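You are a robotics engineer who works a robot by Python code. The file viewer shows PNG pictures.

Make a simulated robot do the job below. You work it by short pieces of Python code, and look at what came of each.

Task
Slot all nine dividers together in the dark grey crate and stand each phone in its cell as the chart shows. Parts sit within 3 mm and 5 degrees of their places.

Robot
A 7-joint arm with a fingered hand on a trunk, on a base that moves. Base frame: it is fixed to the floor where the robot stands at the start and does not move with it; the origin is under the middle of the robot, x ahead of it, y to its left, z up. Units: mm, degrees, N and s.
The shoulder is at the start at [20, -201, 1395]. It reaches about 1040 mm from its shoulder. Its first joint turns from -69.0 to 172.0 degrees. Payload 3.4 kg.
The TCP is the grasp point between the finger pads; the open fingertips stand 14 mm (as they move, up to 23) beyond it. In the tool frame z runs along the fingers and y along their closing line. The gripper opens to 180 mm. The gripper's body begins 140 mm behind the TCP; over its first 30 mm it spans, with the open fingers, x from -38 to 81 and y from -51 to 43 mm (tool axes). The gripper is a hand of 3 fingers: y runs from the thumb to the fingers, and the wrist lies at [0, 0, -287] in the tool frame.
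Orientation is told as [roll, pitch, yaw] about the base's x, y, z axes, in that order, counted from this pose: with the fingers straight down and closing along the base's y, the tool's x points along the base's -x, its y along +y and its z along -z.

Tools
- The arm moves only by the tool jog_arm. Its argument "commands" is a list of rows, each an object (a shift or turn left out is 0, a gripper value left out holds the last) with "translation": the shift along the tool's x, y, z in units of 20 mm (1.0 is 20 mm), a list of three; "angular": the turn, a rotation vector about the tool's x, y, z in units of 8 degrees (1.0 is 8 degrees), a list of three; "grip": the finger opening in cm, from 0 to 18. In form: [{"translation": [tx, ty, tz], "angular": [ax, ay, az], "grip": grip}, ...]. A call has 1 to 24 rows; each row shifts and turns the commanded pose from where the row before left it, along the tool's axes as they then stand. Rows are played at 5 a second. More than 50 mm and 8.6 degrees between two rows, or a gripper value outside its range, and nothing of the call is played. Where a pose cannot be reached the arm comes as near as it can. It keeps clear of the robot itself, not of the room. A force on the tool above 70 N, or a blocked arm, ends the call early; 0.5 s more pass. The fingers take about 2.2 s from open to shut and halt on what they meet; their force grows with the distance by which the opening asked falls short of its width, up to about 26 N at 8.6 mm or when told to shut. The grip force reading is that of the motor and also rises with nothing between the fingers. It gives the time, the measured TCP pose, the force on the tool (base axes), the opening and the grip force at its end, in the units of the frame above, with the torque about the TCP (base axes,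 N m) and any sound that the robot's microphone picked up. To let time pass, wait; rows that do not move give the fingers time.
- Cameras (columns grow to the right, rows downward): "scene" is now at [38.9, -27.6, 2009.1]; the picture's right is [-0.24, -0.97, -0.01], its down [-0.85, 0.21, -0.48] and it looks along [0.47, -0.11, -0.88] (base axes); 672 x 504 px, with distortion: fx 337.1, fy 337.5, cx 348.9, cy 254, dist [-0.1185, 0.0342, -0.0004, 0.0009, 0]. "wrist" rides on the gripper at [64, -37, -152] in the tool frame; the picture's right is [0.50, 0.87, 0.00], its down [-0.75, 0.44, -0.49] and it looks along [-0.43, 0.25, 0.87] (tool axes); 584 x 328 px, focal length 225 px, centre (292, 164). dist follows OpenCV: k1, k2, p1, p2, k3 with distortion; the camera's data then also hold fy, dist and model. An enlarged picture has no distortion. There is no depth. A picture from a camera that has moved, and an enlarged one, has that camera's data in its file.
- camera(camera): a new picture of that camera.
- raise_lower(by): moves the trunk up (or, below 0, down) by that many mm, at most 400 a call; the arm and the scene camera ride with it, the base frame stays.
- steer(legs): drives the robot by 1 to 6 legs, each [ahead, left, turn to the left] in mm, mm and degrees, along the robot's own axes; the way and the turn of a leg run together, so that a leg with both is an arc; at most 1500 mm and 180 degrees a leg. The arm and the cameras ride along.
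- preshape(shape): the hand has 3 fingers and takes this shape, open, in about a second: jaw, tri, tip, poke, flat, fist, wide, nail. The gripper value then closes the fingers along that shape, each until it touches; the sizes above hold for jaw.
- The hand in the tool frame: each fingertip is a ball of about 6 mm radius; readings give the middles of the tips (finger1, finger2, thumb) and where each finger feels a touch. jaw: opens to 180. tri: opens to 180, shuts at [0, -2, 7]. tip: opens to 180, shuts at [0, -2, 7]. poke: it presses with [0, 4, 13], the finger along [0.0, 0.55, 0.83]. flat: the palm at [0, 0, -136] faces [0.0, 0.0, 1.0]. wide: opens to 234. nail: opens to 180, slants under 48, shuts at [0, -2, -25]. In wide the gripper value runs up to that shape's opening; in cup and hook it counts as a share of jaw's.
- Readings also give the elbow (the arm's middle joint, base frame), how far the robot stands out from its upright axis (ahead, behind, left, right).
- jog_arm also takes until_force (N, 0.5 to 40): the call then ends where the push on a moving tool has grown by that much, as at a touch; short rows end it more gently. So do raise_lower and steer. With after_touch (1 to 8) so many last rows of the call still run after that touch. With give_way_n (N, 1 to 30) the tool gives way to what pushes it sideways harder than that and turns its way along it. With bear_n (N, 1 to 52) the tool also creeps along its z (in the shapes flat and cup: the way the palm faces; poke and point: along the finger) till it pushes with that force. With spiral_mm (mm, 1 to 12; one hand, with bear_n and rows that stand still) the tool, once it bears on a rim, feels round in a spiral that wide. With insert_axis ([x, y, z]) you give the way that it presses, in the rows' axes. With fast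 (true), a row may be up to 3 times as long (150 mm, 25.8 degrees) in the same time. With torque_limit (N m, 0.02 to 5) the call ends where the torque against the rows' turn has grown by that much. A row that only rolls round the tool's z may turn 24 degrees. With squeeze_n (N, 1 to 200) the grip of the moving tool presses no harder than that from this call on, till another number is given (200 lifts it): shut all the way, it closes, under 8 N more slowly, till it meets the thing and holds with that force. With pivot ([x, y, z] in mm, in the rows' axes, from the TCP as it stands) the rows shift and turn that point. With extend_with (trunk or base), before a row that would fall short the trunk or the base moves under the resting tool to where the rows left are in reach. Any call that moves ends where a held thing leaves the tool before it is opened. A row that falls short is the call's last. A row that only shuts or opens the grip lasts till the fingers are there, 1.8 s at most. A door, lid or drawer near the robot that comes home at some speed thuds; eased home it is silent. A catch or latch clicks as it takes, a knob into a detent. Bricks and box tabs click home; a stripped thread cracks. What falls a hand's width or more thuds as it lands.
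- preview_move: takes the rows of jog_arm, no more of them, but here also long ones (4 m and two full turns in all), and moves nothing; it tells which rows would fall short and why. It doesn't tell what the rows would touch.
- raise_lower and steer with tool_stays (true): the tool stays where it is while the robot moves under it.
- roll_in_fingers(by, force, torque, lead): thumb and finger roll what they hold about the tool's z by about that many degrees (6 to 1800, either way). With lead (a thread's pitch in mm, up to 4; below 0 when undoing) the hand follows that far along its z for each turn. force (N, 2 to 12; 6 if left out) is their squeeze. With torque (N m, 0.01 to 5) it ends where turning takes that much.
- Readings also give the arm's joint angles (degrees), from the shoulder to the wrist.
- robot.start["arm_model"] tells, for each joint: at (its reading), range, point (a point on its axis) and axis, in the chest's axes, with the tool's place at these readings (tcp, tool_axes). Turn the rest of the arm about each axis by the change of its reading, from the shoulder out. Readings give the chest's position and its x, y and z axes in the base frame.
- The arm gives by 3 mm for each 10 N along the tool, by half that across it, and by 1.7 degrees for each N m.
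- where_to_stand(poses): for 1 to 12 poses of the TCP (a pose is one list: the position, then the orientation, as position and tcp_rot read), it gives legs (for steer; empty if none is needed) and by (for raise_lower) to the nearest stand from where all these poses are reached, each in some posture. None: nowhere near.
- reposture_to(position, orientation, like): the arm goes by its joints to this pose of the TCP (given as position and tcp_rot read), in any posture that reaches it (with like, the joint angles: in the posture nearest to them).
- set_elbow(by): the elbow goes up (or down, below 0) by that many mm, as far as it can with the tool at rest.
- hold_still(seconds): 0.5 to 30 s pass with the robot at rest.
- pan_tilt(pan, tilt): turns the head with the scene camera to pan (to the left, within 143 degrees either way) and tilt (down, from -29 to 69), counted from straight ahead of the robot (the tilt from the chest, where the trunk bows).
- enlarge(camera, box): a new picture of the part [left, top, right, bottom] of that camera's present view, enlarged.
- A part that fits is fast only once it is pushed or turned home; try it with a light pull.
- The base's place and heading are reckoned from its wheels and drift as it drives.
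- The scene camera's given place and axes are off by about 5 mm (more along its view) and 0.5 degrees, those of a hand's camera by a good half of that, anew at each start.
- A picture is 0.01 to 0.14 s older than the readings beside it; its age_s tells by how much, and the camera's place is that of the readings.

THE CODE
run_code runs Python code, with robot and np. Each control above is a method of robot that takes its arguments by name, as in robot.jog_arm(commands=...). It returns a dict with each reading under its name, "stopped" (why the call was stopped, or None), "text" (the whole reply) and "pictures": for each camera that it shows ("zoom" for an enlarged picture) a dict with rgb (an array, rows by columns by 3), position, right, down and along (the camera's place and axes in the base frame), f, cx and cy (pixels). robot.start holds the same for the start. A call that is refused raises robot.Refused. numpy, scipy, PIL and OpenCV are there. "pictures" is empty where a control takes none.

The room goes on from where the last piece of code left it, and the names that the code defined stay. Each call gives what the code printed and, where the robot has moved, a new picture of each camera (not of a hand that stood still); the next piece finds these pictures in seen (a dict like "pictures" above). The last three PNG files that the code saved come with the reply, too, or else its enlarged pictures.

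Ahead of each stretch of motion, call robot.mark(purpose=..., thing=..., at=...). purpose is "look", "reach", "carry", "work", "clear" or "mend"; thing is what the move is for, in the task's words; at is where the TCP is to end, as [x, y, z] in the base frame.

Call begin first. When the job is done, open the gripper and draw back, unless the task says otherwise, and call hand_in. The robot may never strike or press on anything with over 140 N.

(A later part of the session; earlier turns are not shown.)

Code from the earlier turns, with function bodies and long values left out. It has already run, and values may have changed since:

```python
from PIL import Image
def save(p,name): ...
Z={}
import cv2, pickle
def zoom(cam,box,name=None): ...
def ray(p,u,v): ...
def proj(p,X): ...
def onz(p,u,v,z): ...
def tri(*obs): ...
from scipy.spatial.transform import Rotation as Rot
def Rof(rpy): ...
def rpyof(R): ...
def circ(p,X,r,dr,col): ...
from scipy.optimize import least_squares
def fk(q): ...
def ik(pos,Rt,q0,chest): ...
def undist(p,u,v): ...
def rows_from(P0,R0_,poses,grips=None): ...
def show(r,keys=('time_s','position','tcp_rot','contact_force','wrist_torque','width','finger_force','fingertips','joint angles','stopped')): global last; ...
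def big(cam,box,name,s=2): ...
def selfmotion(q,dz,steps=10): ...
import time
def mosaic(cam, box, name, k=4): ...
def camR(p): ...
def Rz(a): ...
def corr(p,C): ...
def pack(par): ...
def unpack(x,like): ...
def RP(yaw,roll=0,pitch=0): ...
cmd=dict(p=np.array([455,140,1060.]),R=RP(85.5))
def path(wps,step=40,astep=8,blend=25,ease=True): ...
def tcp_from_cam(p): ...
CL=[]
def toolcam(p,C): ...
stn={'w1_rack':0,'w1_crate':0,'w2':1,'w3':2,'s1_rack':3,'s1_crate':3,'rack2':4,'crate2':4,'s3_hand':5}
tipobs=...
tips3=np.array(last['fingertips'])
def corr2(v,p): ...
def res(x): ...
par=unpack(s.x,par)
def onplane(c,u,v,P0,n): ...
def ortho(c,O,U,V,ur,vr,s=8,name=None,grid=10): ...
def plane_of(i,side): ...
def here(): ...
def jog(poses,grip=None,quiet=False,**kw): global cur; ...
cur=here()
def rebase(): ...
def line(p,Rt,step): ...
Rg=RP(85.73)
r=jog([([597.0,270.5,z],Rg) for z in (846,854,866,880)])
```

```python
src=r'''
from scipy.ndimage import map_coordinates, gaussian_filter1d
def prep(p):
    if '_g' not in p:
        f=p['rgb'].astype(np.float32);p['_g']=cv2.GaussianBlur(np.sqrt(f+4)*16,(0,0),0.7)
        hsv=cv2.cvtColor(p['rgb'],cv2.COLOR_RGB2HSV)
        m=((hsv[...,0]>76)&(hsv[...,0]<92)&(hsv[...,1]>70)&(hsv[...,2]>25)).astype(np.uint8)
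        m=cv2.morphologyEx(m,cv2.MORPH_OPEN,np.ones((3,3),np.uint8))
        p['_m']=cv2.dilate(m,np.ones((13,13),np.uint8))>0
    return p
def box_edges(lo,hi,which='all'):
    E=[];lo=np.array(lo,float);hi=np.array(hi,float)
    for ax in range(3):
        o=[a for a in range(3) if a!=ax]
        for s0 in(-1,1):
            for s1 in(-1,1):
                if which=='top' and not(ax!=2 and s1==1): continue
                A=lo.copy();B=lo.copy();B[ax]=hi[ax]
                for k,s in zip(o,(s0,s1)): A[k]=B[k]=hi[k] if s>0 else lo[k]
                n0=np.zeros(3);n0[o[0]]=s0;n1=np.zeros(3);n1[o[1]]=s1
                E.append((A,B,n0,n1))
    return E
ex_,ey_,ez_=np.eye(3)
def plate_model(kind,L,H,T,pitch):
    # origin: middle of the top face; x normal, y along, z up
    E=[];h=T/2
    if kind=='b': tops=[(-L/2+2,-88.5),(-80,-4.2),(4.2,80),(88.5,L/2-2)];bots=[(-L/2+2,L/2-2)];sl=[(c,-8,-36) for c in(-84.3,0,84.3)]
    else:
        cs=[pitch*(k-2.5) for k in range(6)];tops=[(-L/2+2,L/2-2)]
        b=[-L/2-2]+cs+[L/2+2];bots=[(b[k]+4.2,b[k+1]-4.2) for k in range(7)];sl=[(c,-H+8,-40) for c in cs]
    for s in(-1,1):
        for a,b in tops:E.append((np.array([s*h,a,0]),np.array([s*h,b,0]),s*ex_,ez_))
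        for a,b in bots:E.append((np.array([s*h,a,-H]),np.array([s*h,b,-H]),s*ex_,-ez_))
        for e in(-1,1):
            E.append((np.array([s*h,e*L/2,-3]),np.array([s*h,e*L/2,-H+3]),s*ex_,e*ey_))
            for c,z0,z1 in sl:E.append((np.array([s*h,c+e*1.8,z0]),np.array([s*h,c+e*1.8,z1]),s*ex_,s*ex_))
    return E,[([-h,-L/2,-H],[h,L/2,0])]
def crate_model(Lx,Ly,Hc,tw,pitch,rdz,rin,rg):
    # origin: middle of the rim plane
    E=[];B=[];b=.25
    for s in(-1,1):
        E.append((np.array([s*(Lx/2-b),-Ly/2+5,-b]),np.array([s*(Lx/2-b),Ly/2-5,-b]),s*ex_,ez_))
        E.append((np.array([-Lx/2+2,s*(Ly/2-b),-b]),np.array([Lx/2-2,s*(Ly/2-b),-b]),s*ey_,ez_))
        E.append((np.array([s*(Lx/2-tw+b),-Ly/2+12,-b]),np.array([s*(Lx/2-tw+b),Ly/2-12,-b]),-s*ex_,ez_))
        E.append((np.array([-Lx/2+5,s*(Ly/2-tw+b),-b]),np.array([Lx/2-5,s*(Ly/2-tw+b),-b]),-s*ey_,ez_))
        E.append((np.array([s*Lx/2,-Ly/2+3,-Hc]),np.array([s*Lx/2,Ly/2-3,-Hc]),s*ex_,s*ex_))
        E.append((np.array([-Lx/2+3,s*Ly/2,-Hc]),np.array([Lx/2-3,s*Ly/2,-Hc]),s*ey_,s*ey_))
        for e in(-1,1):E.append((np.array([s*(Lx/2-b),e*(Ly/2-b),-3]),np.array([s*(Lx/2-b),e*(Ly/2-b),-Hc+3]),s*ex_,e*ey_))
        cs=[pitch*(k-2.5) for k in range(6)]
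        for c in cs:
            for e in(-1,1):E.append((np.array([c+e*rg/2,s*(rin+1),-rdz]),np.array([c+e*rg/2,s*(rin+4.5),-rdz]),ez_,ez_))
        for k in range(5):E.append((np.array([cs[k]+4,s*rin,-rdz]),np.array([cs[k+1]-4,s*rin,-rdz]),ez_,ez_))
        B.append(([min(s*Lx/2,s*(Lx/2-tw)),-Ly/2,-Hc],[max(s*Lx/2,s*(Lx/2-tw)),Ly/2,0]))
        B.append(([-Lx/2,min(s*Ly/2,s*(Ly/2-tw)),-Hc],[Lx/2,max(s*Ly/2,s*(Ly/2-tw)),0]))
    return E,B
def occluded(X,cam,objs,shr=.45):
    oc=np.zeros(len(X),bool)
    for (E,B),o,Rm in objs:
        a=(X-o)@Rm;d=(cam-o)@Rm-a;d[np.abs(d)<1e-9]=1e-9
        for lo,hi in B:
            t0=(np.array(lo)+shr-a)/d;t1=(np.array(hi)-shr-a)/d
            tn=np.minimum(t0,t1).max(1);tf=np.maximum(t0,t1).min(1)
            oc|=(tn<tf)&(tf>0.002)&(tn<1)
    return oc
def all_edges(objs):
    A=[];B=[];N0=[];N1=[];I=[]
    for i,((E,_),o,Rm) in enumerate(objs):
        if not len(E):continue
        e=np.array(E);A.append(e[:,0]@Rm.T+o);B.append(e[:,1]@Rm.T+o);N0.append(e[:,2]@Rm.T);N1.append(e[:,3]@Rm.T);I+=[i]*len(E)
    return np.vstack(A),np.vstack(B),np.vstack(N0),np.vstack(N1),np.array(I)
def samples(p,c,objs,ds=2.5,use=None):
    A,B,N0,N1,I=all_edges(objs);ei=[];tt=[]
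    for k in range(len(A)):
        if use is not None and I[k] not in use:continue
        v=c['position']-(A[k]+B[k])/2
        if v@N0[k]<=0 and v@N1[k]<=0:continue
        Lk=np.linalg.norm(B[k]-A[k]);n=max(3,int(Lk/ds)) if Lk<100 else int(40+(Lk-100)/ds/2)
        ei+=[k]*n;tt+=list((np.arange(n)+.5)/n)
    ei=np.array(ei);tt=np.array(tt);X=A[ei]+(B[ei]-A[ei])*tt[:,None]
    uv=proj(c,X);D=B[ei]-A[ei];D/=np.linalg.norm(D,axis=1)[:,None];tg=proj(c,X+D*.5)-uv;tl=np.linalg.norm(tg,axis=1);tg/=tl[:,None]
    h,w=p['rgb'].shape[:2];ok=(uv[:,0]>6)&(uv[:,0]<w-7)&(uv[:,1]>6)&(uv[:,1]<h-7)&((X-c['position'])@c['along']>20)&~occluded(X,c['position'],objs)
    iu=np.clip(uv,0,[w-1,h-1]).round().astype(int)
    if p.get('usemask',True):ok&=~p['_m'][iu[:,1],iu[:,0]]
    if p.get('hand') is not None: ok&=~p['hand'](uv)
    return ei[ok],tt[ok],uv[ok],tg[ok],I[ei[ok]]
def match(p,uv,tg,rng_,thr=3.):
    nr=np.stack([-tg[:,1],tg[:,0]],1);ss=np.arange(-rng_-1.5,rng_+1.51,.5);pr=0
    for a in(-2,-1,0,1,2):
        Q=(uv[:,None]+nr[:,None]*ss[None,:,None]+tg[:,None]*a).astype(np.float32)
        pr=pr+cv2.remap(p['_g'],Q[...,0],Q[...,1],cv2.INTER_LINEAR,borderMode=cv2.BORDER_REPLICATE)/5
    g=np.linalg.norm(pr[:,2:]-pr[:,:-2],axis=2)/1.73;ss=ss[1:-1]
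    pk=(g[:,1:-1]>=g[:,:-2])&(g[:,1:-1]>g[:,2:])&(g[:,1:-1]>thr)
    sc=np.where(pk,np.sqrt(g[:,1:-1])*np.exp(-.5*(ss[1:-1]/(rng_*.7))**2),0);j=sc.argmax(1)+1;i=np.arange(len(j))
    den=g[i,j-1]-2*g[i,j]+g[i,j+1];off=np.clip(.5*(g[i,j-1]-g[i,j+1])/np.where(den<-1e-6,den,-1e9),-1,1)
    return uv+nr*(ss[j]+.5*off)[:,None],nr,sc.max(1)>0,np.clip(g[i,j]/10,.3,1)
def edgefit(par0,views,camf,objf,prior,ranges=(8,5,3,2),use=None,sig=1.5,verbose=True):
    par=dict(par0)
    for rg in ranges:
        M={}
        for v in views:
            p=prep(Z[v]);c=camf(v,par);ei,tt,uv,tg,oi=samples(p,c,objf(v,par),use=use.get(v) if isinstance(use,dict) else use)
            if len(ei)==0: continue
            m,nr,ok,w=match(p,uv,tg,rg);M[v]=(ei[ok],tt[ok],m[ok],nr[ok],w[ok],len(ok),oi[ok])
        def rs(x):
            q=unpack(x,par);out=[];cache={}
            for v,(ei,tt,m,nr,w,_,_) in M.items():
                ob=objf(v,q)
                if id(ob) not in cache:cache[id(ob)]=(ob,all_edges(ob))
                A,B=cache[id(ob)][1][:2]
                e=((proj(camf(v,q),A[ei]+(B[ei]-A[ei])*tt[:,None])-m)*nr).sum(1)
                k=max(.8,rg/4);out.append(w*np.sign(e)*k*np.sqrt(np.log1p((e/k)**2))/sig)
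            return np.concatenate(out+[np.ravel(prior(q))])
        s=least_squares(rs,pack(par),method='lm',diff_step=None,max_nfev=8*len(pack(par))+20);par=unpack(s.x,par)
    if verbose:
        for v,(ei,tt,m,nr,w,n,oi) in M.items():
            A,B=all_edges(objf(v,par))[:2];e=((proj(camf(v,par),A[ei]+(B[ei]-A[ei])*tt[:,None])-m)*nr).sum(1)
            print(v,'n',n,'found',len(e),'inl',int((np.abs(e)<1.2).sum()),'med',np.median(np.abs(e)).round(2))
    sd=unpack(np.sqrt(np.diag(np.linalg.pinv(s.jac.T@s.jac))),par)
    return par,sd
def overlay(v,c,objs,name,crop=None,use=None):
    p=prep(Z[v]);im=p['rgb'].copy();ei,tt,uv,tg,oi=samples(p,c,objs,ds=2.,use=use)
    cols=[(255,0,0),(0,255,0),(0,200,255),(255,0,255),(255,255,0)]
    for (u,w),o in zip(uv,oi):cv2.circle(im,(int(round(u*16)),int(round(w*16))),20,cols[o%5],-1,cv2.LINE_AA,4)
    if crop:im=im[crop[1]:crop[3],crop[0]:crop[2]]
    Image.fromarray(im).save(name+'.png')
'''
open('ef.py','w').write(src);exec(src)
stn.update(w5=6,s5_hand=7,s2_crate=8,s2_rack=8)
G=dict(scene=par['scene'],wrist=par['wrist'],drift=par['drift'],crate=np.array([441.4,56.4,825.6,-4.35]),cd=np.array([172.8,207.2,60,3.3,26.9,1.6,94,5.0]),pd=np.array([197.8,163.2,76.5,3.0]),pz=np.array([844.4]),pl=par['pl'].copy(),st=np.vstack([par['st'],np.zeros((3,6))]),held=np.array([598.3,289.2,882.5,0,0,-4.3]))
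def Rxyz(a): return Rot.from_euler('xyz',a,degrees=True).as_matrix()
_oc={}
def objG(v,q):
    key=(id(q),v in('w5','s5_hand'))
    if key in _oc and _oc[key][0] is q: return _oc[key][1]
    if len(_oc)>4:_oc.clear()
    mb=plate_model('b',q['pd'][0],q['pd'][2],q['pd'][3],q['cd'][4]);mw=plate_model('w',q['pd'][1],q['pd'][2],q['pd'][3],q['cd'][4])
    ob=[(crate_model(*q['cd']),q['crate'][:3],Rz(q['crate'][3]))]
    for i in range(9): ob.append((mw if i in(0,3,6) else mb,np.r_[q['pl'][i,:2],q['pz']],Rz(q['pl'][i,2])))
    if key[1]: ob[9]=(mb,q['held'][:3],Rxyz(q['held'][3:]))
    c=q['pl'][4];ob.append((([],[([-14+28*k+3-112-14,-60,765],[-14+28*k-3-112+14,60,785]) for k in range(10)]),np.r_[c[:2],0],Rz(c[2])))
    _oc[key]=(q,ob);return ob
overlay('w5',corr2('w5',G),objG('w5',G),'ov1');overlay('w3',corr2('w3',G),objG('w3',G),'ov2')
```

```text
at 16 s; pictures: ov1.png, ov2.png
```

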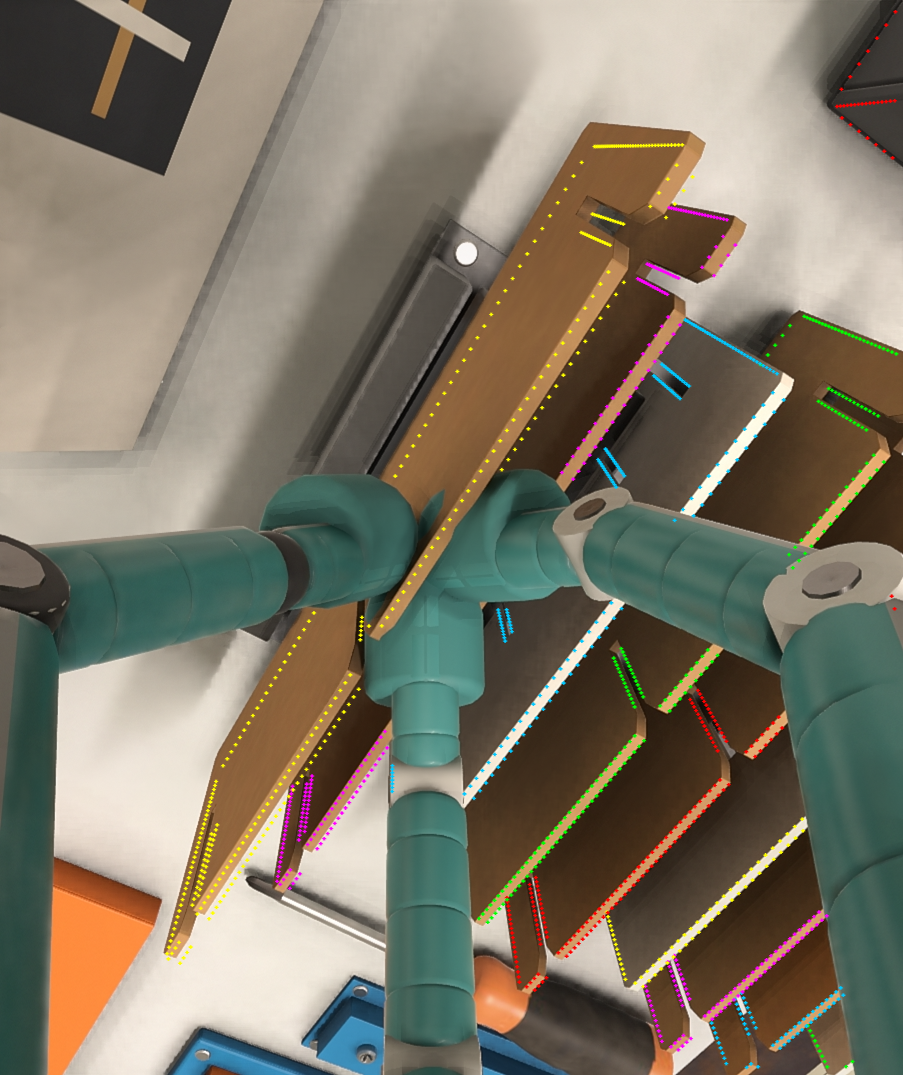

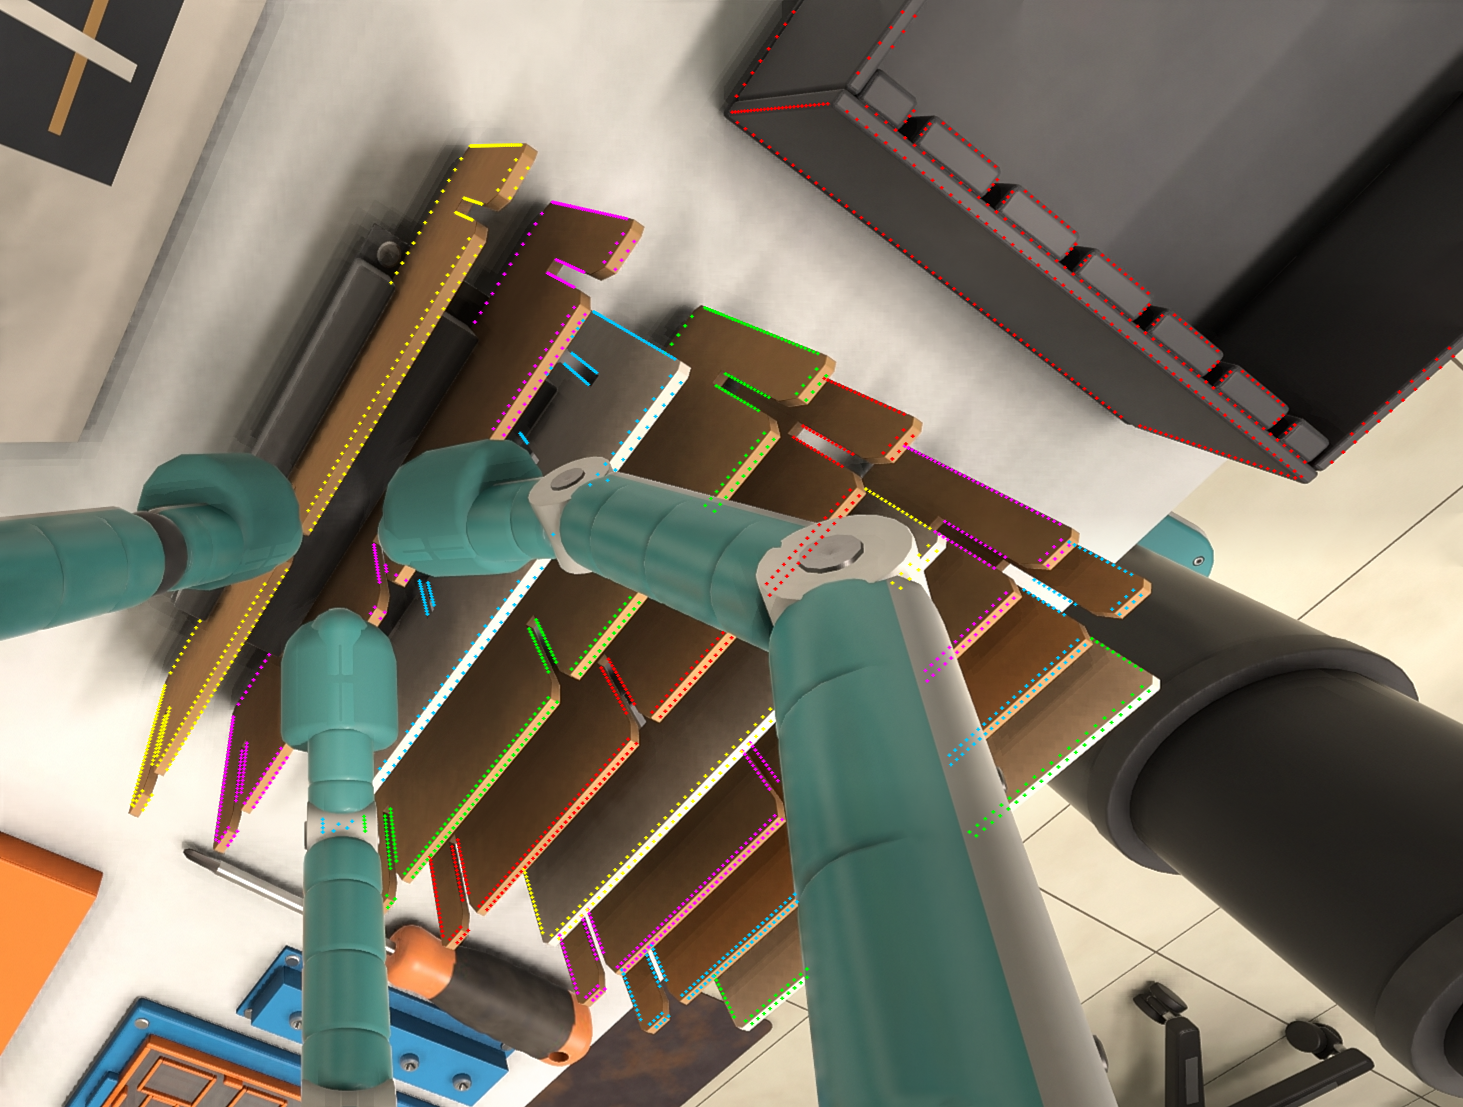

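```python
def heldpts(x):
    Rm=Rxyz(x[3:]);L=98.9;o=[]
    for v,X,uv in [('w5',(1.5,-L,-76.5),(590,122)),('w5',(0,-L+.5,0),(698,137)),('w5',(0,L-.5,0),(171,955)),('w5',(1.5,L,-76.5),(217,753)),('s5_hand',(0,-L,0),(1025,521)),('s5_hand',(0,L,0),(198,660)),('s5_hand',(-1.5,-L,-76.5),(1050,656)),('s5_hand',(-1.5,L,-76.5),(268,787))]:
        o+=list(proj(corr2(v,G),x[:3]+Rm@np.array(X))-uv)
    return o
s=least_squares(heldpts,G['held']);print(s.x,s.fun);G['held']=s.x
def priorG(p):
    tr=[]
    for v,t,uv in tipobs: tr+=list((proj(toolcam(Z[v],p),t)-uv)/5)
    tp,tR=tcp_from_cam(Z['w3']);tr+=list((proj(corr2('s3_hand',p),tp+p['st'][2,:3]+tR@tips3[2])-(676,495))/3)
    return np.r_[tr,p['scene']/[5,5,8,.5,.5,.5],p['wrist']/[3,3,3,.3,.3,.3],p['drift']/[5,5,.5],(p['st']/[.5,.5,.5,.05,.05,.05]).ravel()]
VG=['w1_rack','w1_crate','w2','w3','w5','s1_rack','s1_crate','rack2','crate2','s3_hand','s5_hand']
t0=time.time()
G,sd=edgefit(G,VG,corr2,objG,priorG,ranges=(4,2.5,2))
print(time.time()-t0)
for k in G:print(k,G[k],'' if k in('pl','st') else sd[k])
overlay('w5',corr2('w5',G),objG('w5',G),'ov1')
```

```text
[599.3  288.27 882.29  -1.76  -1.03  -3.9 ] [ 0.02  1.33 -2.76  4.29  1.26 -1.38  1.54  4.53  2.03 -0.05  5.08 -1.99  1.8  -2.07  2.52 -2.19]
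w1_rack n 2560 found 2336 inl 2215 med 0.3
w1_crate n 1772 found 1640 inl 1496 med 0.32
w2 n 3326 found 3206 inl 2935 med 0.2
w3 n 1861 found 1759 inl 1693 med 0.19
w5 n 1105 found 1083 inl 1037 med 0.2
s1_rack n 2861 found 2696 inl 2560 med 0.27
s1_crate n 1222 found 1174 inl 1023 med 0.4
rack2 n 3017 found 2846 inl 2756 med 0.22
crate2 n 1085 found 1046 inl 927 med 0.45
s3_hand n 1013 found 975 inl 931 med 0.26
s5_hand n 1080 found 1032 inl 989 med 0.24
57.111648082733154
scene [-4.02  3.28  9.58  0.03 -0.51  0.28] [0.92 0.81 0.83 0.03 0.06 0.09]
wrist [-3.18  2.86  1.2  -0.01  0.12  0.25] [0.3  0.32 0.82 0.03 0.05 0.08]
drift [ 1.    3.19 -0.01] [0.88 0.86 0.06]
crate [441.08  56.78 826.32  -4.42] [0.36 0.38 0.83 0.09]
cd [172.62 207.53  60.01   3.8   26.8    1.45  93.15   4.59] [0.06 0.06 0.15 0.02 0.01 0.07 0.05 0.05]
pd [197.81 163.31  79.02   3.14] [0.05 0.06 0.12 0.01]
pz [846.27] [0.83]
pl [[378.73 305.48  -4.41]
 [406.42 303.32  -4.43]
 [434.15 301.2   -4.43]
 [461.87 299.02  -4.42]
 [489.62 296.88  -4.41]
 [517.33 294.74  -4.43]
 [545.1  292.59  -4.45]
 [572.8  290.46  -4.43]
 [600.47 288.25  -4.45]] 
st [[ 0.56  0.58  0.11 -0.02  0.03 -0.01]
 [-0.05  0.31 -1.63 -0.01 -0.01  0.04]
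 [ 0.03 -0.69  0.99 -0.02  0.01 -0.07]
 [-0.08 -0.09 -0.16 -0.   -0.01  0.02]
 [ 0.01  0.03  0.06 -0.    0.03 -0.  ]
 [ 0.02  0.03  0.01  0.01 -0.01 -0.01]
 [-0.54 -0.25  0.58  0.06  0.05  0.05]
 [ 0.04  0.06  0.03  0.01 -0.01 -0.01]
 [ 0.    0.    0.    0.    0.    0.  ]] 
held [597.99 288.24 884.14  -1.76  -1.29  -4.06] [0.39 0.49 0.84 0.06 0.05 0.1 ]
at 16 s; pictures: ov1.png
```

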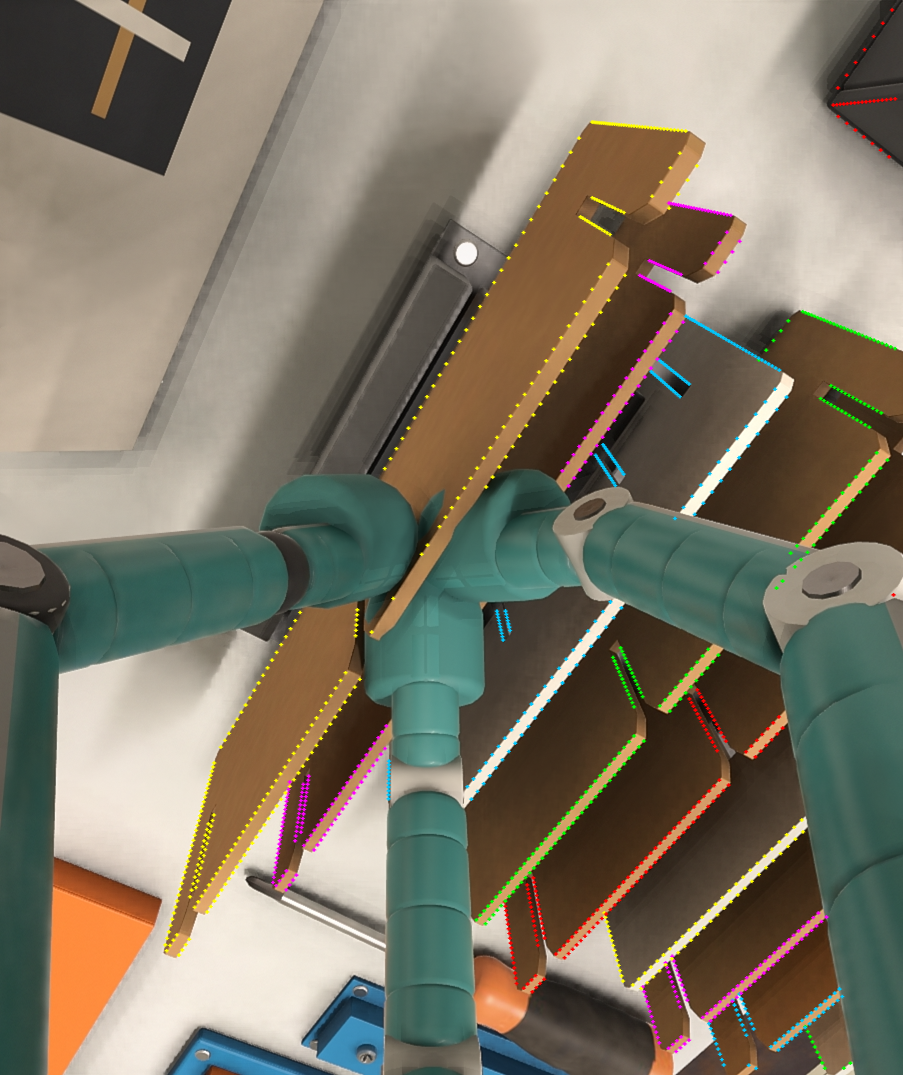

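```python
MB=plate_model('b',G['pd'][0],G['pd'][2],G['pd'][3],G['cd'][4]);MW=plate_model('w',G['pd'][1],G['pd'][2],G['pd'][3],G['cd'][4]);MC=crate_model(*G['cd'])
# "hand frame": tool frame turned so that x = away from the fingers (thumb side), y = -tool x, z up
HF=np.array([[0,-1,0],[-1,0,0],[0,0,-1.]])  # columns: hand axes in tool frame
def handcam(p):
    c=toolcam(p,G);c.update({k:HF.T@c[k] for k in('position','right','down','along')});return c
def cam_to_hand(c):
    h=handcam(c);Rh=np.stack([h['right'],h['down'],h['along']],1);Rw=np.stack([c['right'],c['down'],c['along']],1)
    Rm=Rw@Rh.T;return c['position']-Rm@h['position'],Rm
o,Rm=cam_to_hand(corr2('w5',G));print(o,Rot.from_matrix(Rm).as_euler('xyz',degrees=True))
inh=np.r_[Rm.T@(G['held'][:3]-o),Rot.from_matrix(Rm.T@Rxyz(G['held'][3:])).as_euler('xyz',degrees=True)];print('in hand',inh)
def fit_inhand(v,model,x0,ranges=(8,5,3,2),ps=(3,3,3,3,3,3),verbose=True):
    x0=np.array(x0,float)
    p,sd=edgefit(dict(h=x0),[v],lambda v,q:handcam(Z[v]),lambda v,q:[(model,q['h'][:3],Rxyz(q['h'][3:]))],lambda q:(q['h']-x0)/ps,ranges=ranges,verbose=verbose)
    return p['h'],sd['h']
print(fit_inhand('w5',MB,inh));h4=fit_inhand('w4',MB,inh);print(h4)
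overlay('w4',handcam(Z['w4']),[(MB,h4[0][:3],Rxyz(h4[0][3:]))],'ov1')
```

```text
[595.4  271.85 880.82] [-0.06  0.01 -4.02]
in hand [ 1.43 16.54  3.34 -1.71 -1.31 -0.04]
w5 n 262 found 261 inl 255 med 0.44
(array([ 1.45, 16.55,  3.42, -1.72, -1.3 , -0.04]), array([0.07, 0.08, 0.29, 0.1 , 0.06, 0.03]))
w4 n 184 found 164 inl 159 med 0.31
(array([ 1.5 , 16.47,  3.79, -0.66, -2.3 , -0.38]), array([0.12, 0.12, 0.51, 0.27, 0.12, 0.07]))
at 16 s; pictures: ov1.png
```

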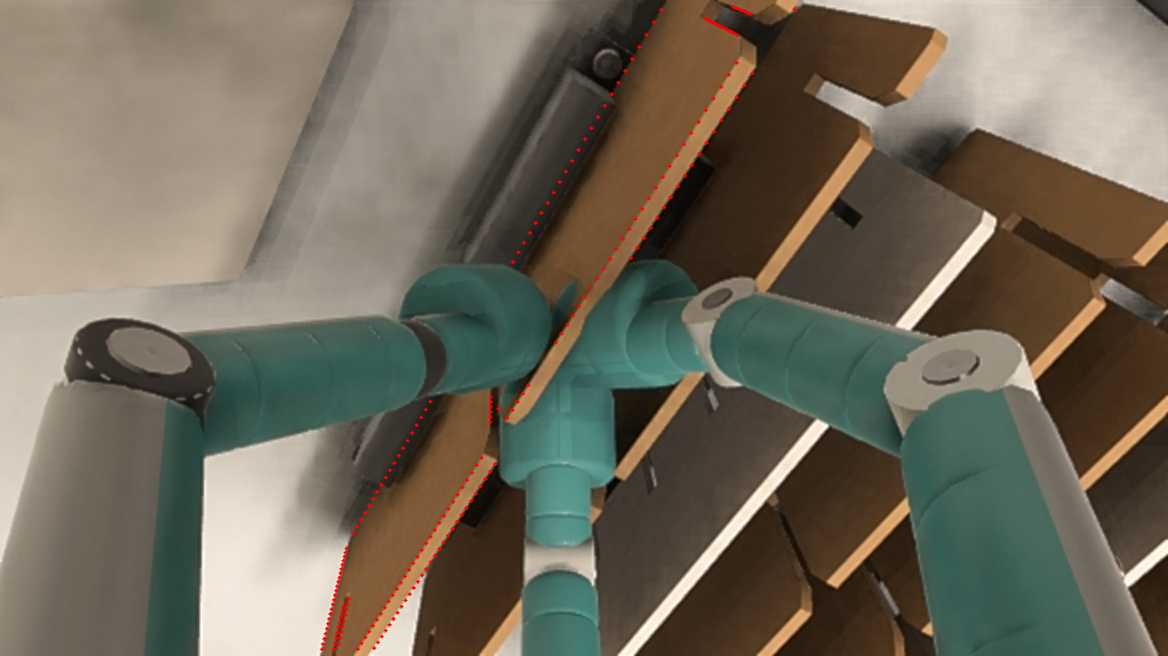

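```python
PITCH=G['cd'][4];HP=G['pd'][2]
def crate_pt(x,y,z): return np.r_[G['crate'][:2],0]+Rz(G['crate'][3])@[x,y,0]+[0,0,z]
def tool_for(Pobj,Robj,inh):
    Rh=Robj@Rxyz(inh[3:]).T;return Pobj-Rh@inh[:3],Rh@HF.T
ZR=G['crate'][2]
pt,Rt=tool_for(crate_pt(2.5*PITCH,0,ZR+7+HP),Rz(G['crate'][3]),inh);print(pt,rpyof(Rt))
ps=path([([597,270.5,945],Rg),(np.r_[pt[:2],945],Rt),(pt,Rt)],blend=22,step=36)
print(np.array([p for p,_ in ps]).round())
robot.mark(purpose='carry',thing='brown divider',at=pt.round(1).tolist())
r=jog(ps)
q=mosaic('wrist',[215,0,584,328],'w6',4);big('scene',[335,255,425,340],'s6');
```

```text
[505.12  35.34 908.54] [ 1.31 -1.71 85.61]
[[597. 270. 896.]
 [597. 270. 923.]
 [592. 257. 944.]
 [580. 226. 945.]
 [567. 194. 945.]
 [555. 162. 945.]
 [542. 130. 945.]
 [529.  98. 945.]
 [517.  65. 945.]
 [507.  40. 938.]
 [505.  35. 918.]
 [505.  35. 909.]]
{'time_s': 19.0, 'position': [506.1, 35.9, 907.5], 'tcp_rot': [1.4, -1.8, 85.5], 'contact_force': [-0.4, 0.2, -0.2], 'wrist_torque': [-0.03, -0.01, -0.05], 'width': 1.3, 'finger_force': 14.6, 'fingertips': [[4.3, 2.9, 6.6], [-4.2, 3.4, 7.3], [-0.7, -7.0, 6.9]], 'stopped': None}
  >> ['touch: [-, -, [0.4, -4.0, 6.8]]', "joints allow a turn about the tool's z of: [150.0, -210.0]"]
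  cmd [505.12  35.34 908.54] [ 1.31 -1.71 85.61]  camTCP [506.55  36.27 908.09] [ 1.38 -1.61 85.56]
at 19 s; pictures: scene, wrist, w6.png, s6.png
```

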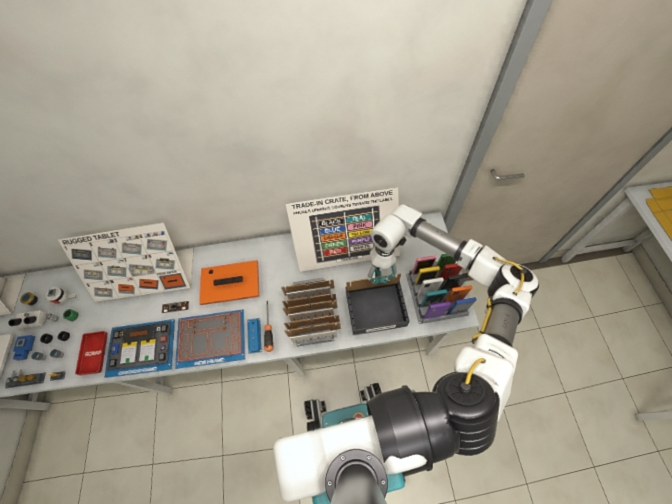

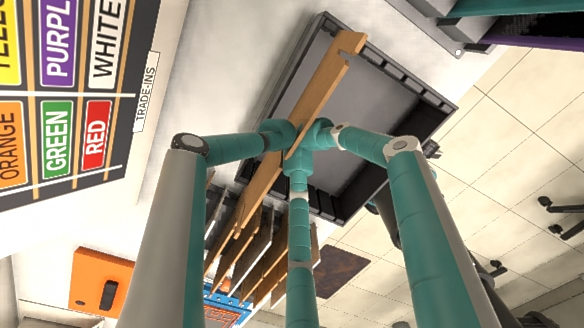

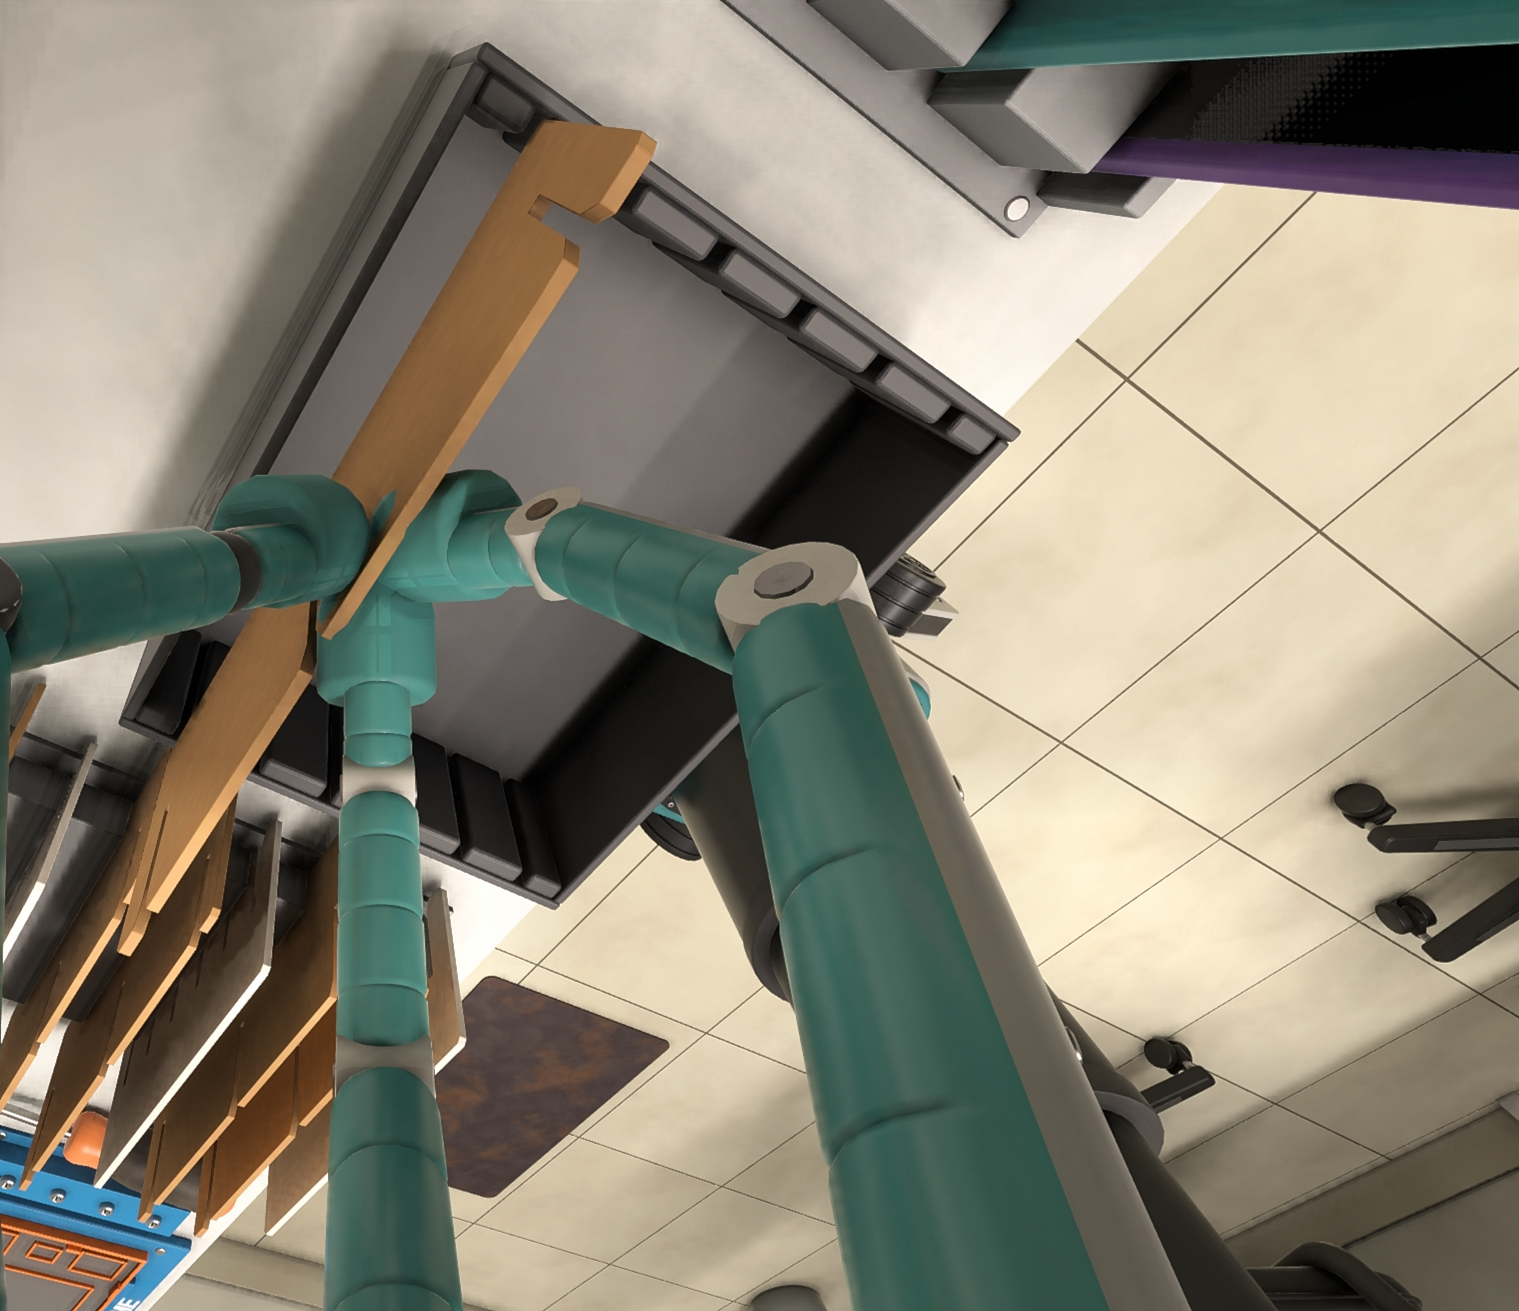

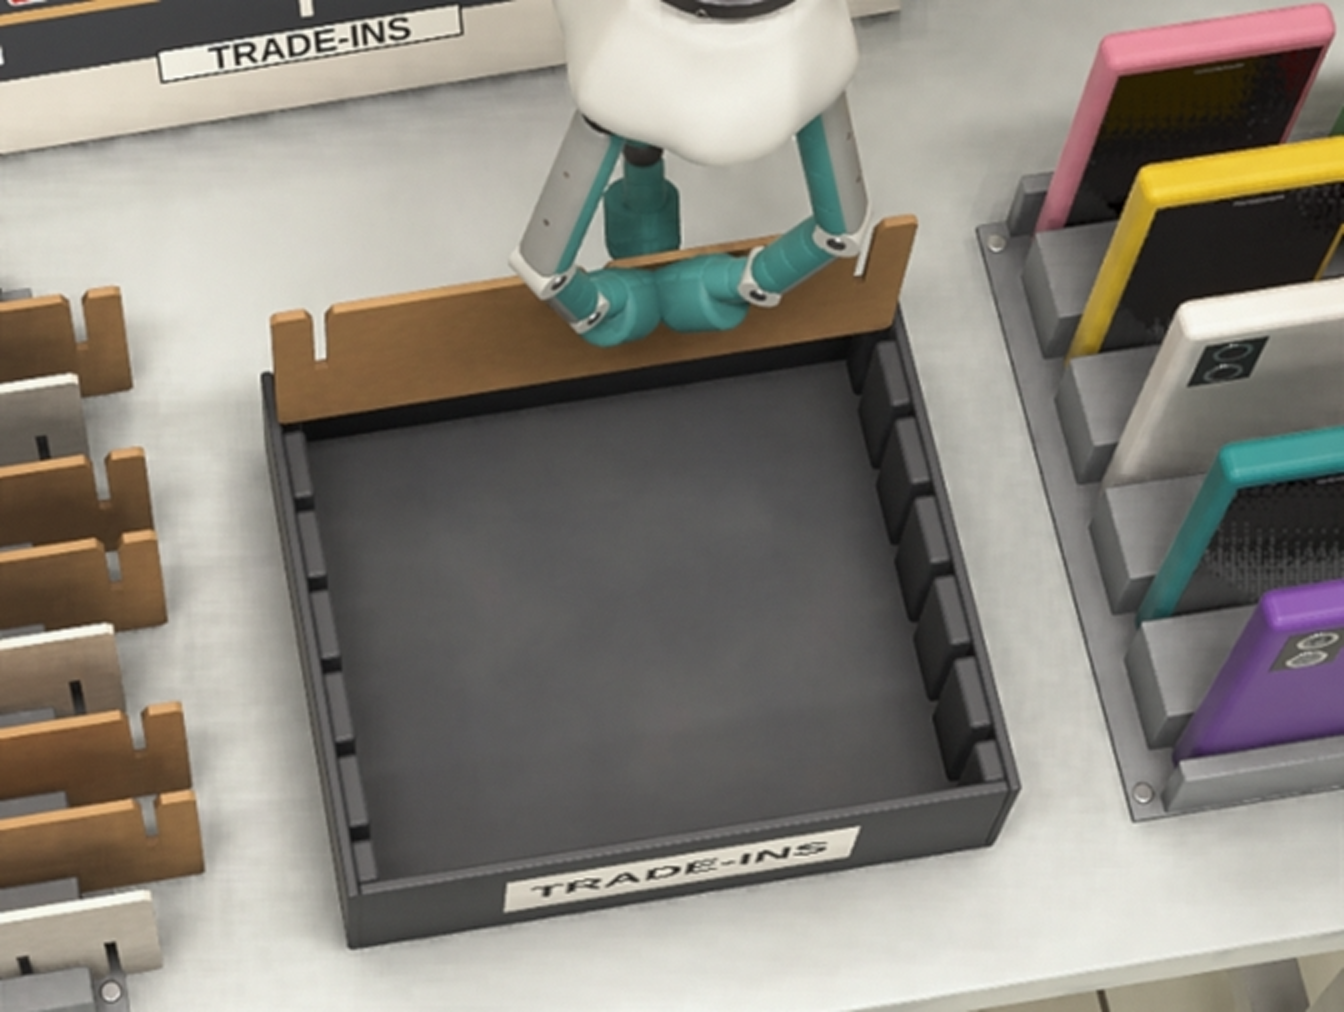

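```python
W={'crate':(MC,G['crate'][:3].copy(),Rz(G['crate'][3]))}
for i in range(8): W['r%d'%(i+1)]=(MW if i in(0,3,6) else MB,np.r_[G['pl'][i,:2],G['pz']],Rz(G['pl'][i,2]))
c_=G['pl'][4];W['rack']=(([],[([-125+27.75*k-12.2,-60,765],[-125+27.75*k+12.2,60,785]) for k in range(10)]),np.r_[c_[:2],0],Rz(c_[2]))
def camd(v,d):
    c=corr(Z[v],G);Rn=Rxyz(d[3:])
    c.update(position=c['position']+d[:3],right=Rn@c['right'],down=Rn@c['down'],along=Rn@c['along']);return c
def in_crate(o,Rm):
    Rc=W['crate'][2];return Rc.T@(o-W['crate'][1]),Rot.from_matrix(Rc.T@Rm).as_euler('xyz',degrees=True)
CAM={}
def measure(vs,model=None,inh0=None,ranges=(6,4,2.5,2),ov=True):
    keys=list(W);stat=[W[k] for k in keys];wv=vs[0]
    # cameras against the standing things first
    ds={}
    if model is not None:
        h,_=fit_inhand(wv,model,inh0,verbose=False)
        o,Rm=cam_to_hand(camd(wv,np.zeros(6)));blk=[(([],model[1]),o+Rm@h[:3],Rm@Rxyz(h[3:]))]
    else: blk=[]
    ob=stat+blk
    for v in vs:
        p,_=edgefit(dict(d=np.zeros(6)),[v],lambda v,q:camd(v,q['d']),lambda v,q:ob,lambda q:q['d']/[1,1,1,.1,.1,.1],ranges=ranges)
        ds[v]=p['d'];CAM[v]=camd(v,p['d']);print('  ',v,'cam shift',p['d'])
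    o,Rm=cam_to_hand(CAM[wv]) if Z[wv]['cam']=='wrist' else (None,None)
    if model is None:
        if ov:
            for i,v in enumerate(vs):overlay(v,CAM[v],ob,'ov%d'%i)
        return o,Rm
    blkS=[(([],m[1]),a,b) for m,a,b in stat]
    of=lambda v,q:[(model,o+Rm@q['h'][:3],Rm@Rxyz(q['h'][3:]))]+blkS
    p,sd=edgefit(dict(h=h),vs,lambda v,q:CAM[v],of,lambda q:(q['h']-h)/3,ranges=(4,2.5,2))
    h2=p['h'];print('in hand',h2,'(wrist only',h,') sd',sd['h'])
    po,pR=o+Rm@h2[:3],Rm@Rxyz(h2[3:])
    print('hand',o,'cmd',cmd['p'],'object in crate frame',*in_crate(po,pR))
    if ov:
        for i,v in enumerate(vs):overlay(v,CAM[v],[(model,po,pR)]+stat,'ov%d'%i)
    return h2,po,pR,o,Rm
inh,po,pR,ho,hR=measure(['w6','s6'],MB,inh)
for e in(-1,1):print('bottom corner',in_crate(po+pR@[0,e*98.9,-HP],pR)[0])
```

```text
w6 n 1944 found 1885 inl 1756 med 0.21
   w6 cam shift [-1.07  1.43  0.35  0.01  0.02  0.02]
s6 n 1384 found 1315 inl 1188 med 0.25
   s6 cam shift [ 0.57 -0.27  0.55  0.01  0.02  0.01]
w6 n 262 found 262 inl 253 med 0.42
s6 n 271 found 263 inl 251 med 0.37
in hand [ 1.41 16.58  3.05 -2.03 -1.24  0.1 ] (wrist only [ 1.4  16.56  3.32 -2.09 -1.33  0.1 ] ) sd [0.03 0.05 0.09 0.07 0.05 0.02]
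hand [505.42  37.71 908.46] cmd [505.12  35.34 908.54] object in crate frame [67.1   2.44 85.62] [-0.42  0.15  0.11]
bottom corner [ 67.07 -97.03   7.32]
bottom corner [ 66.7  100.77   5.88]
at 19 s; pictures: ov0.png, ov1.png
```

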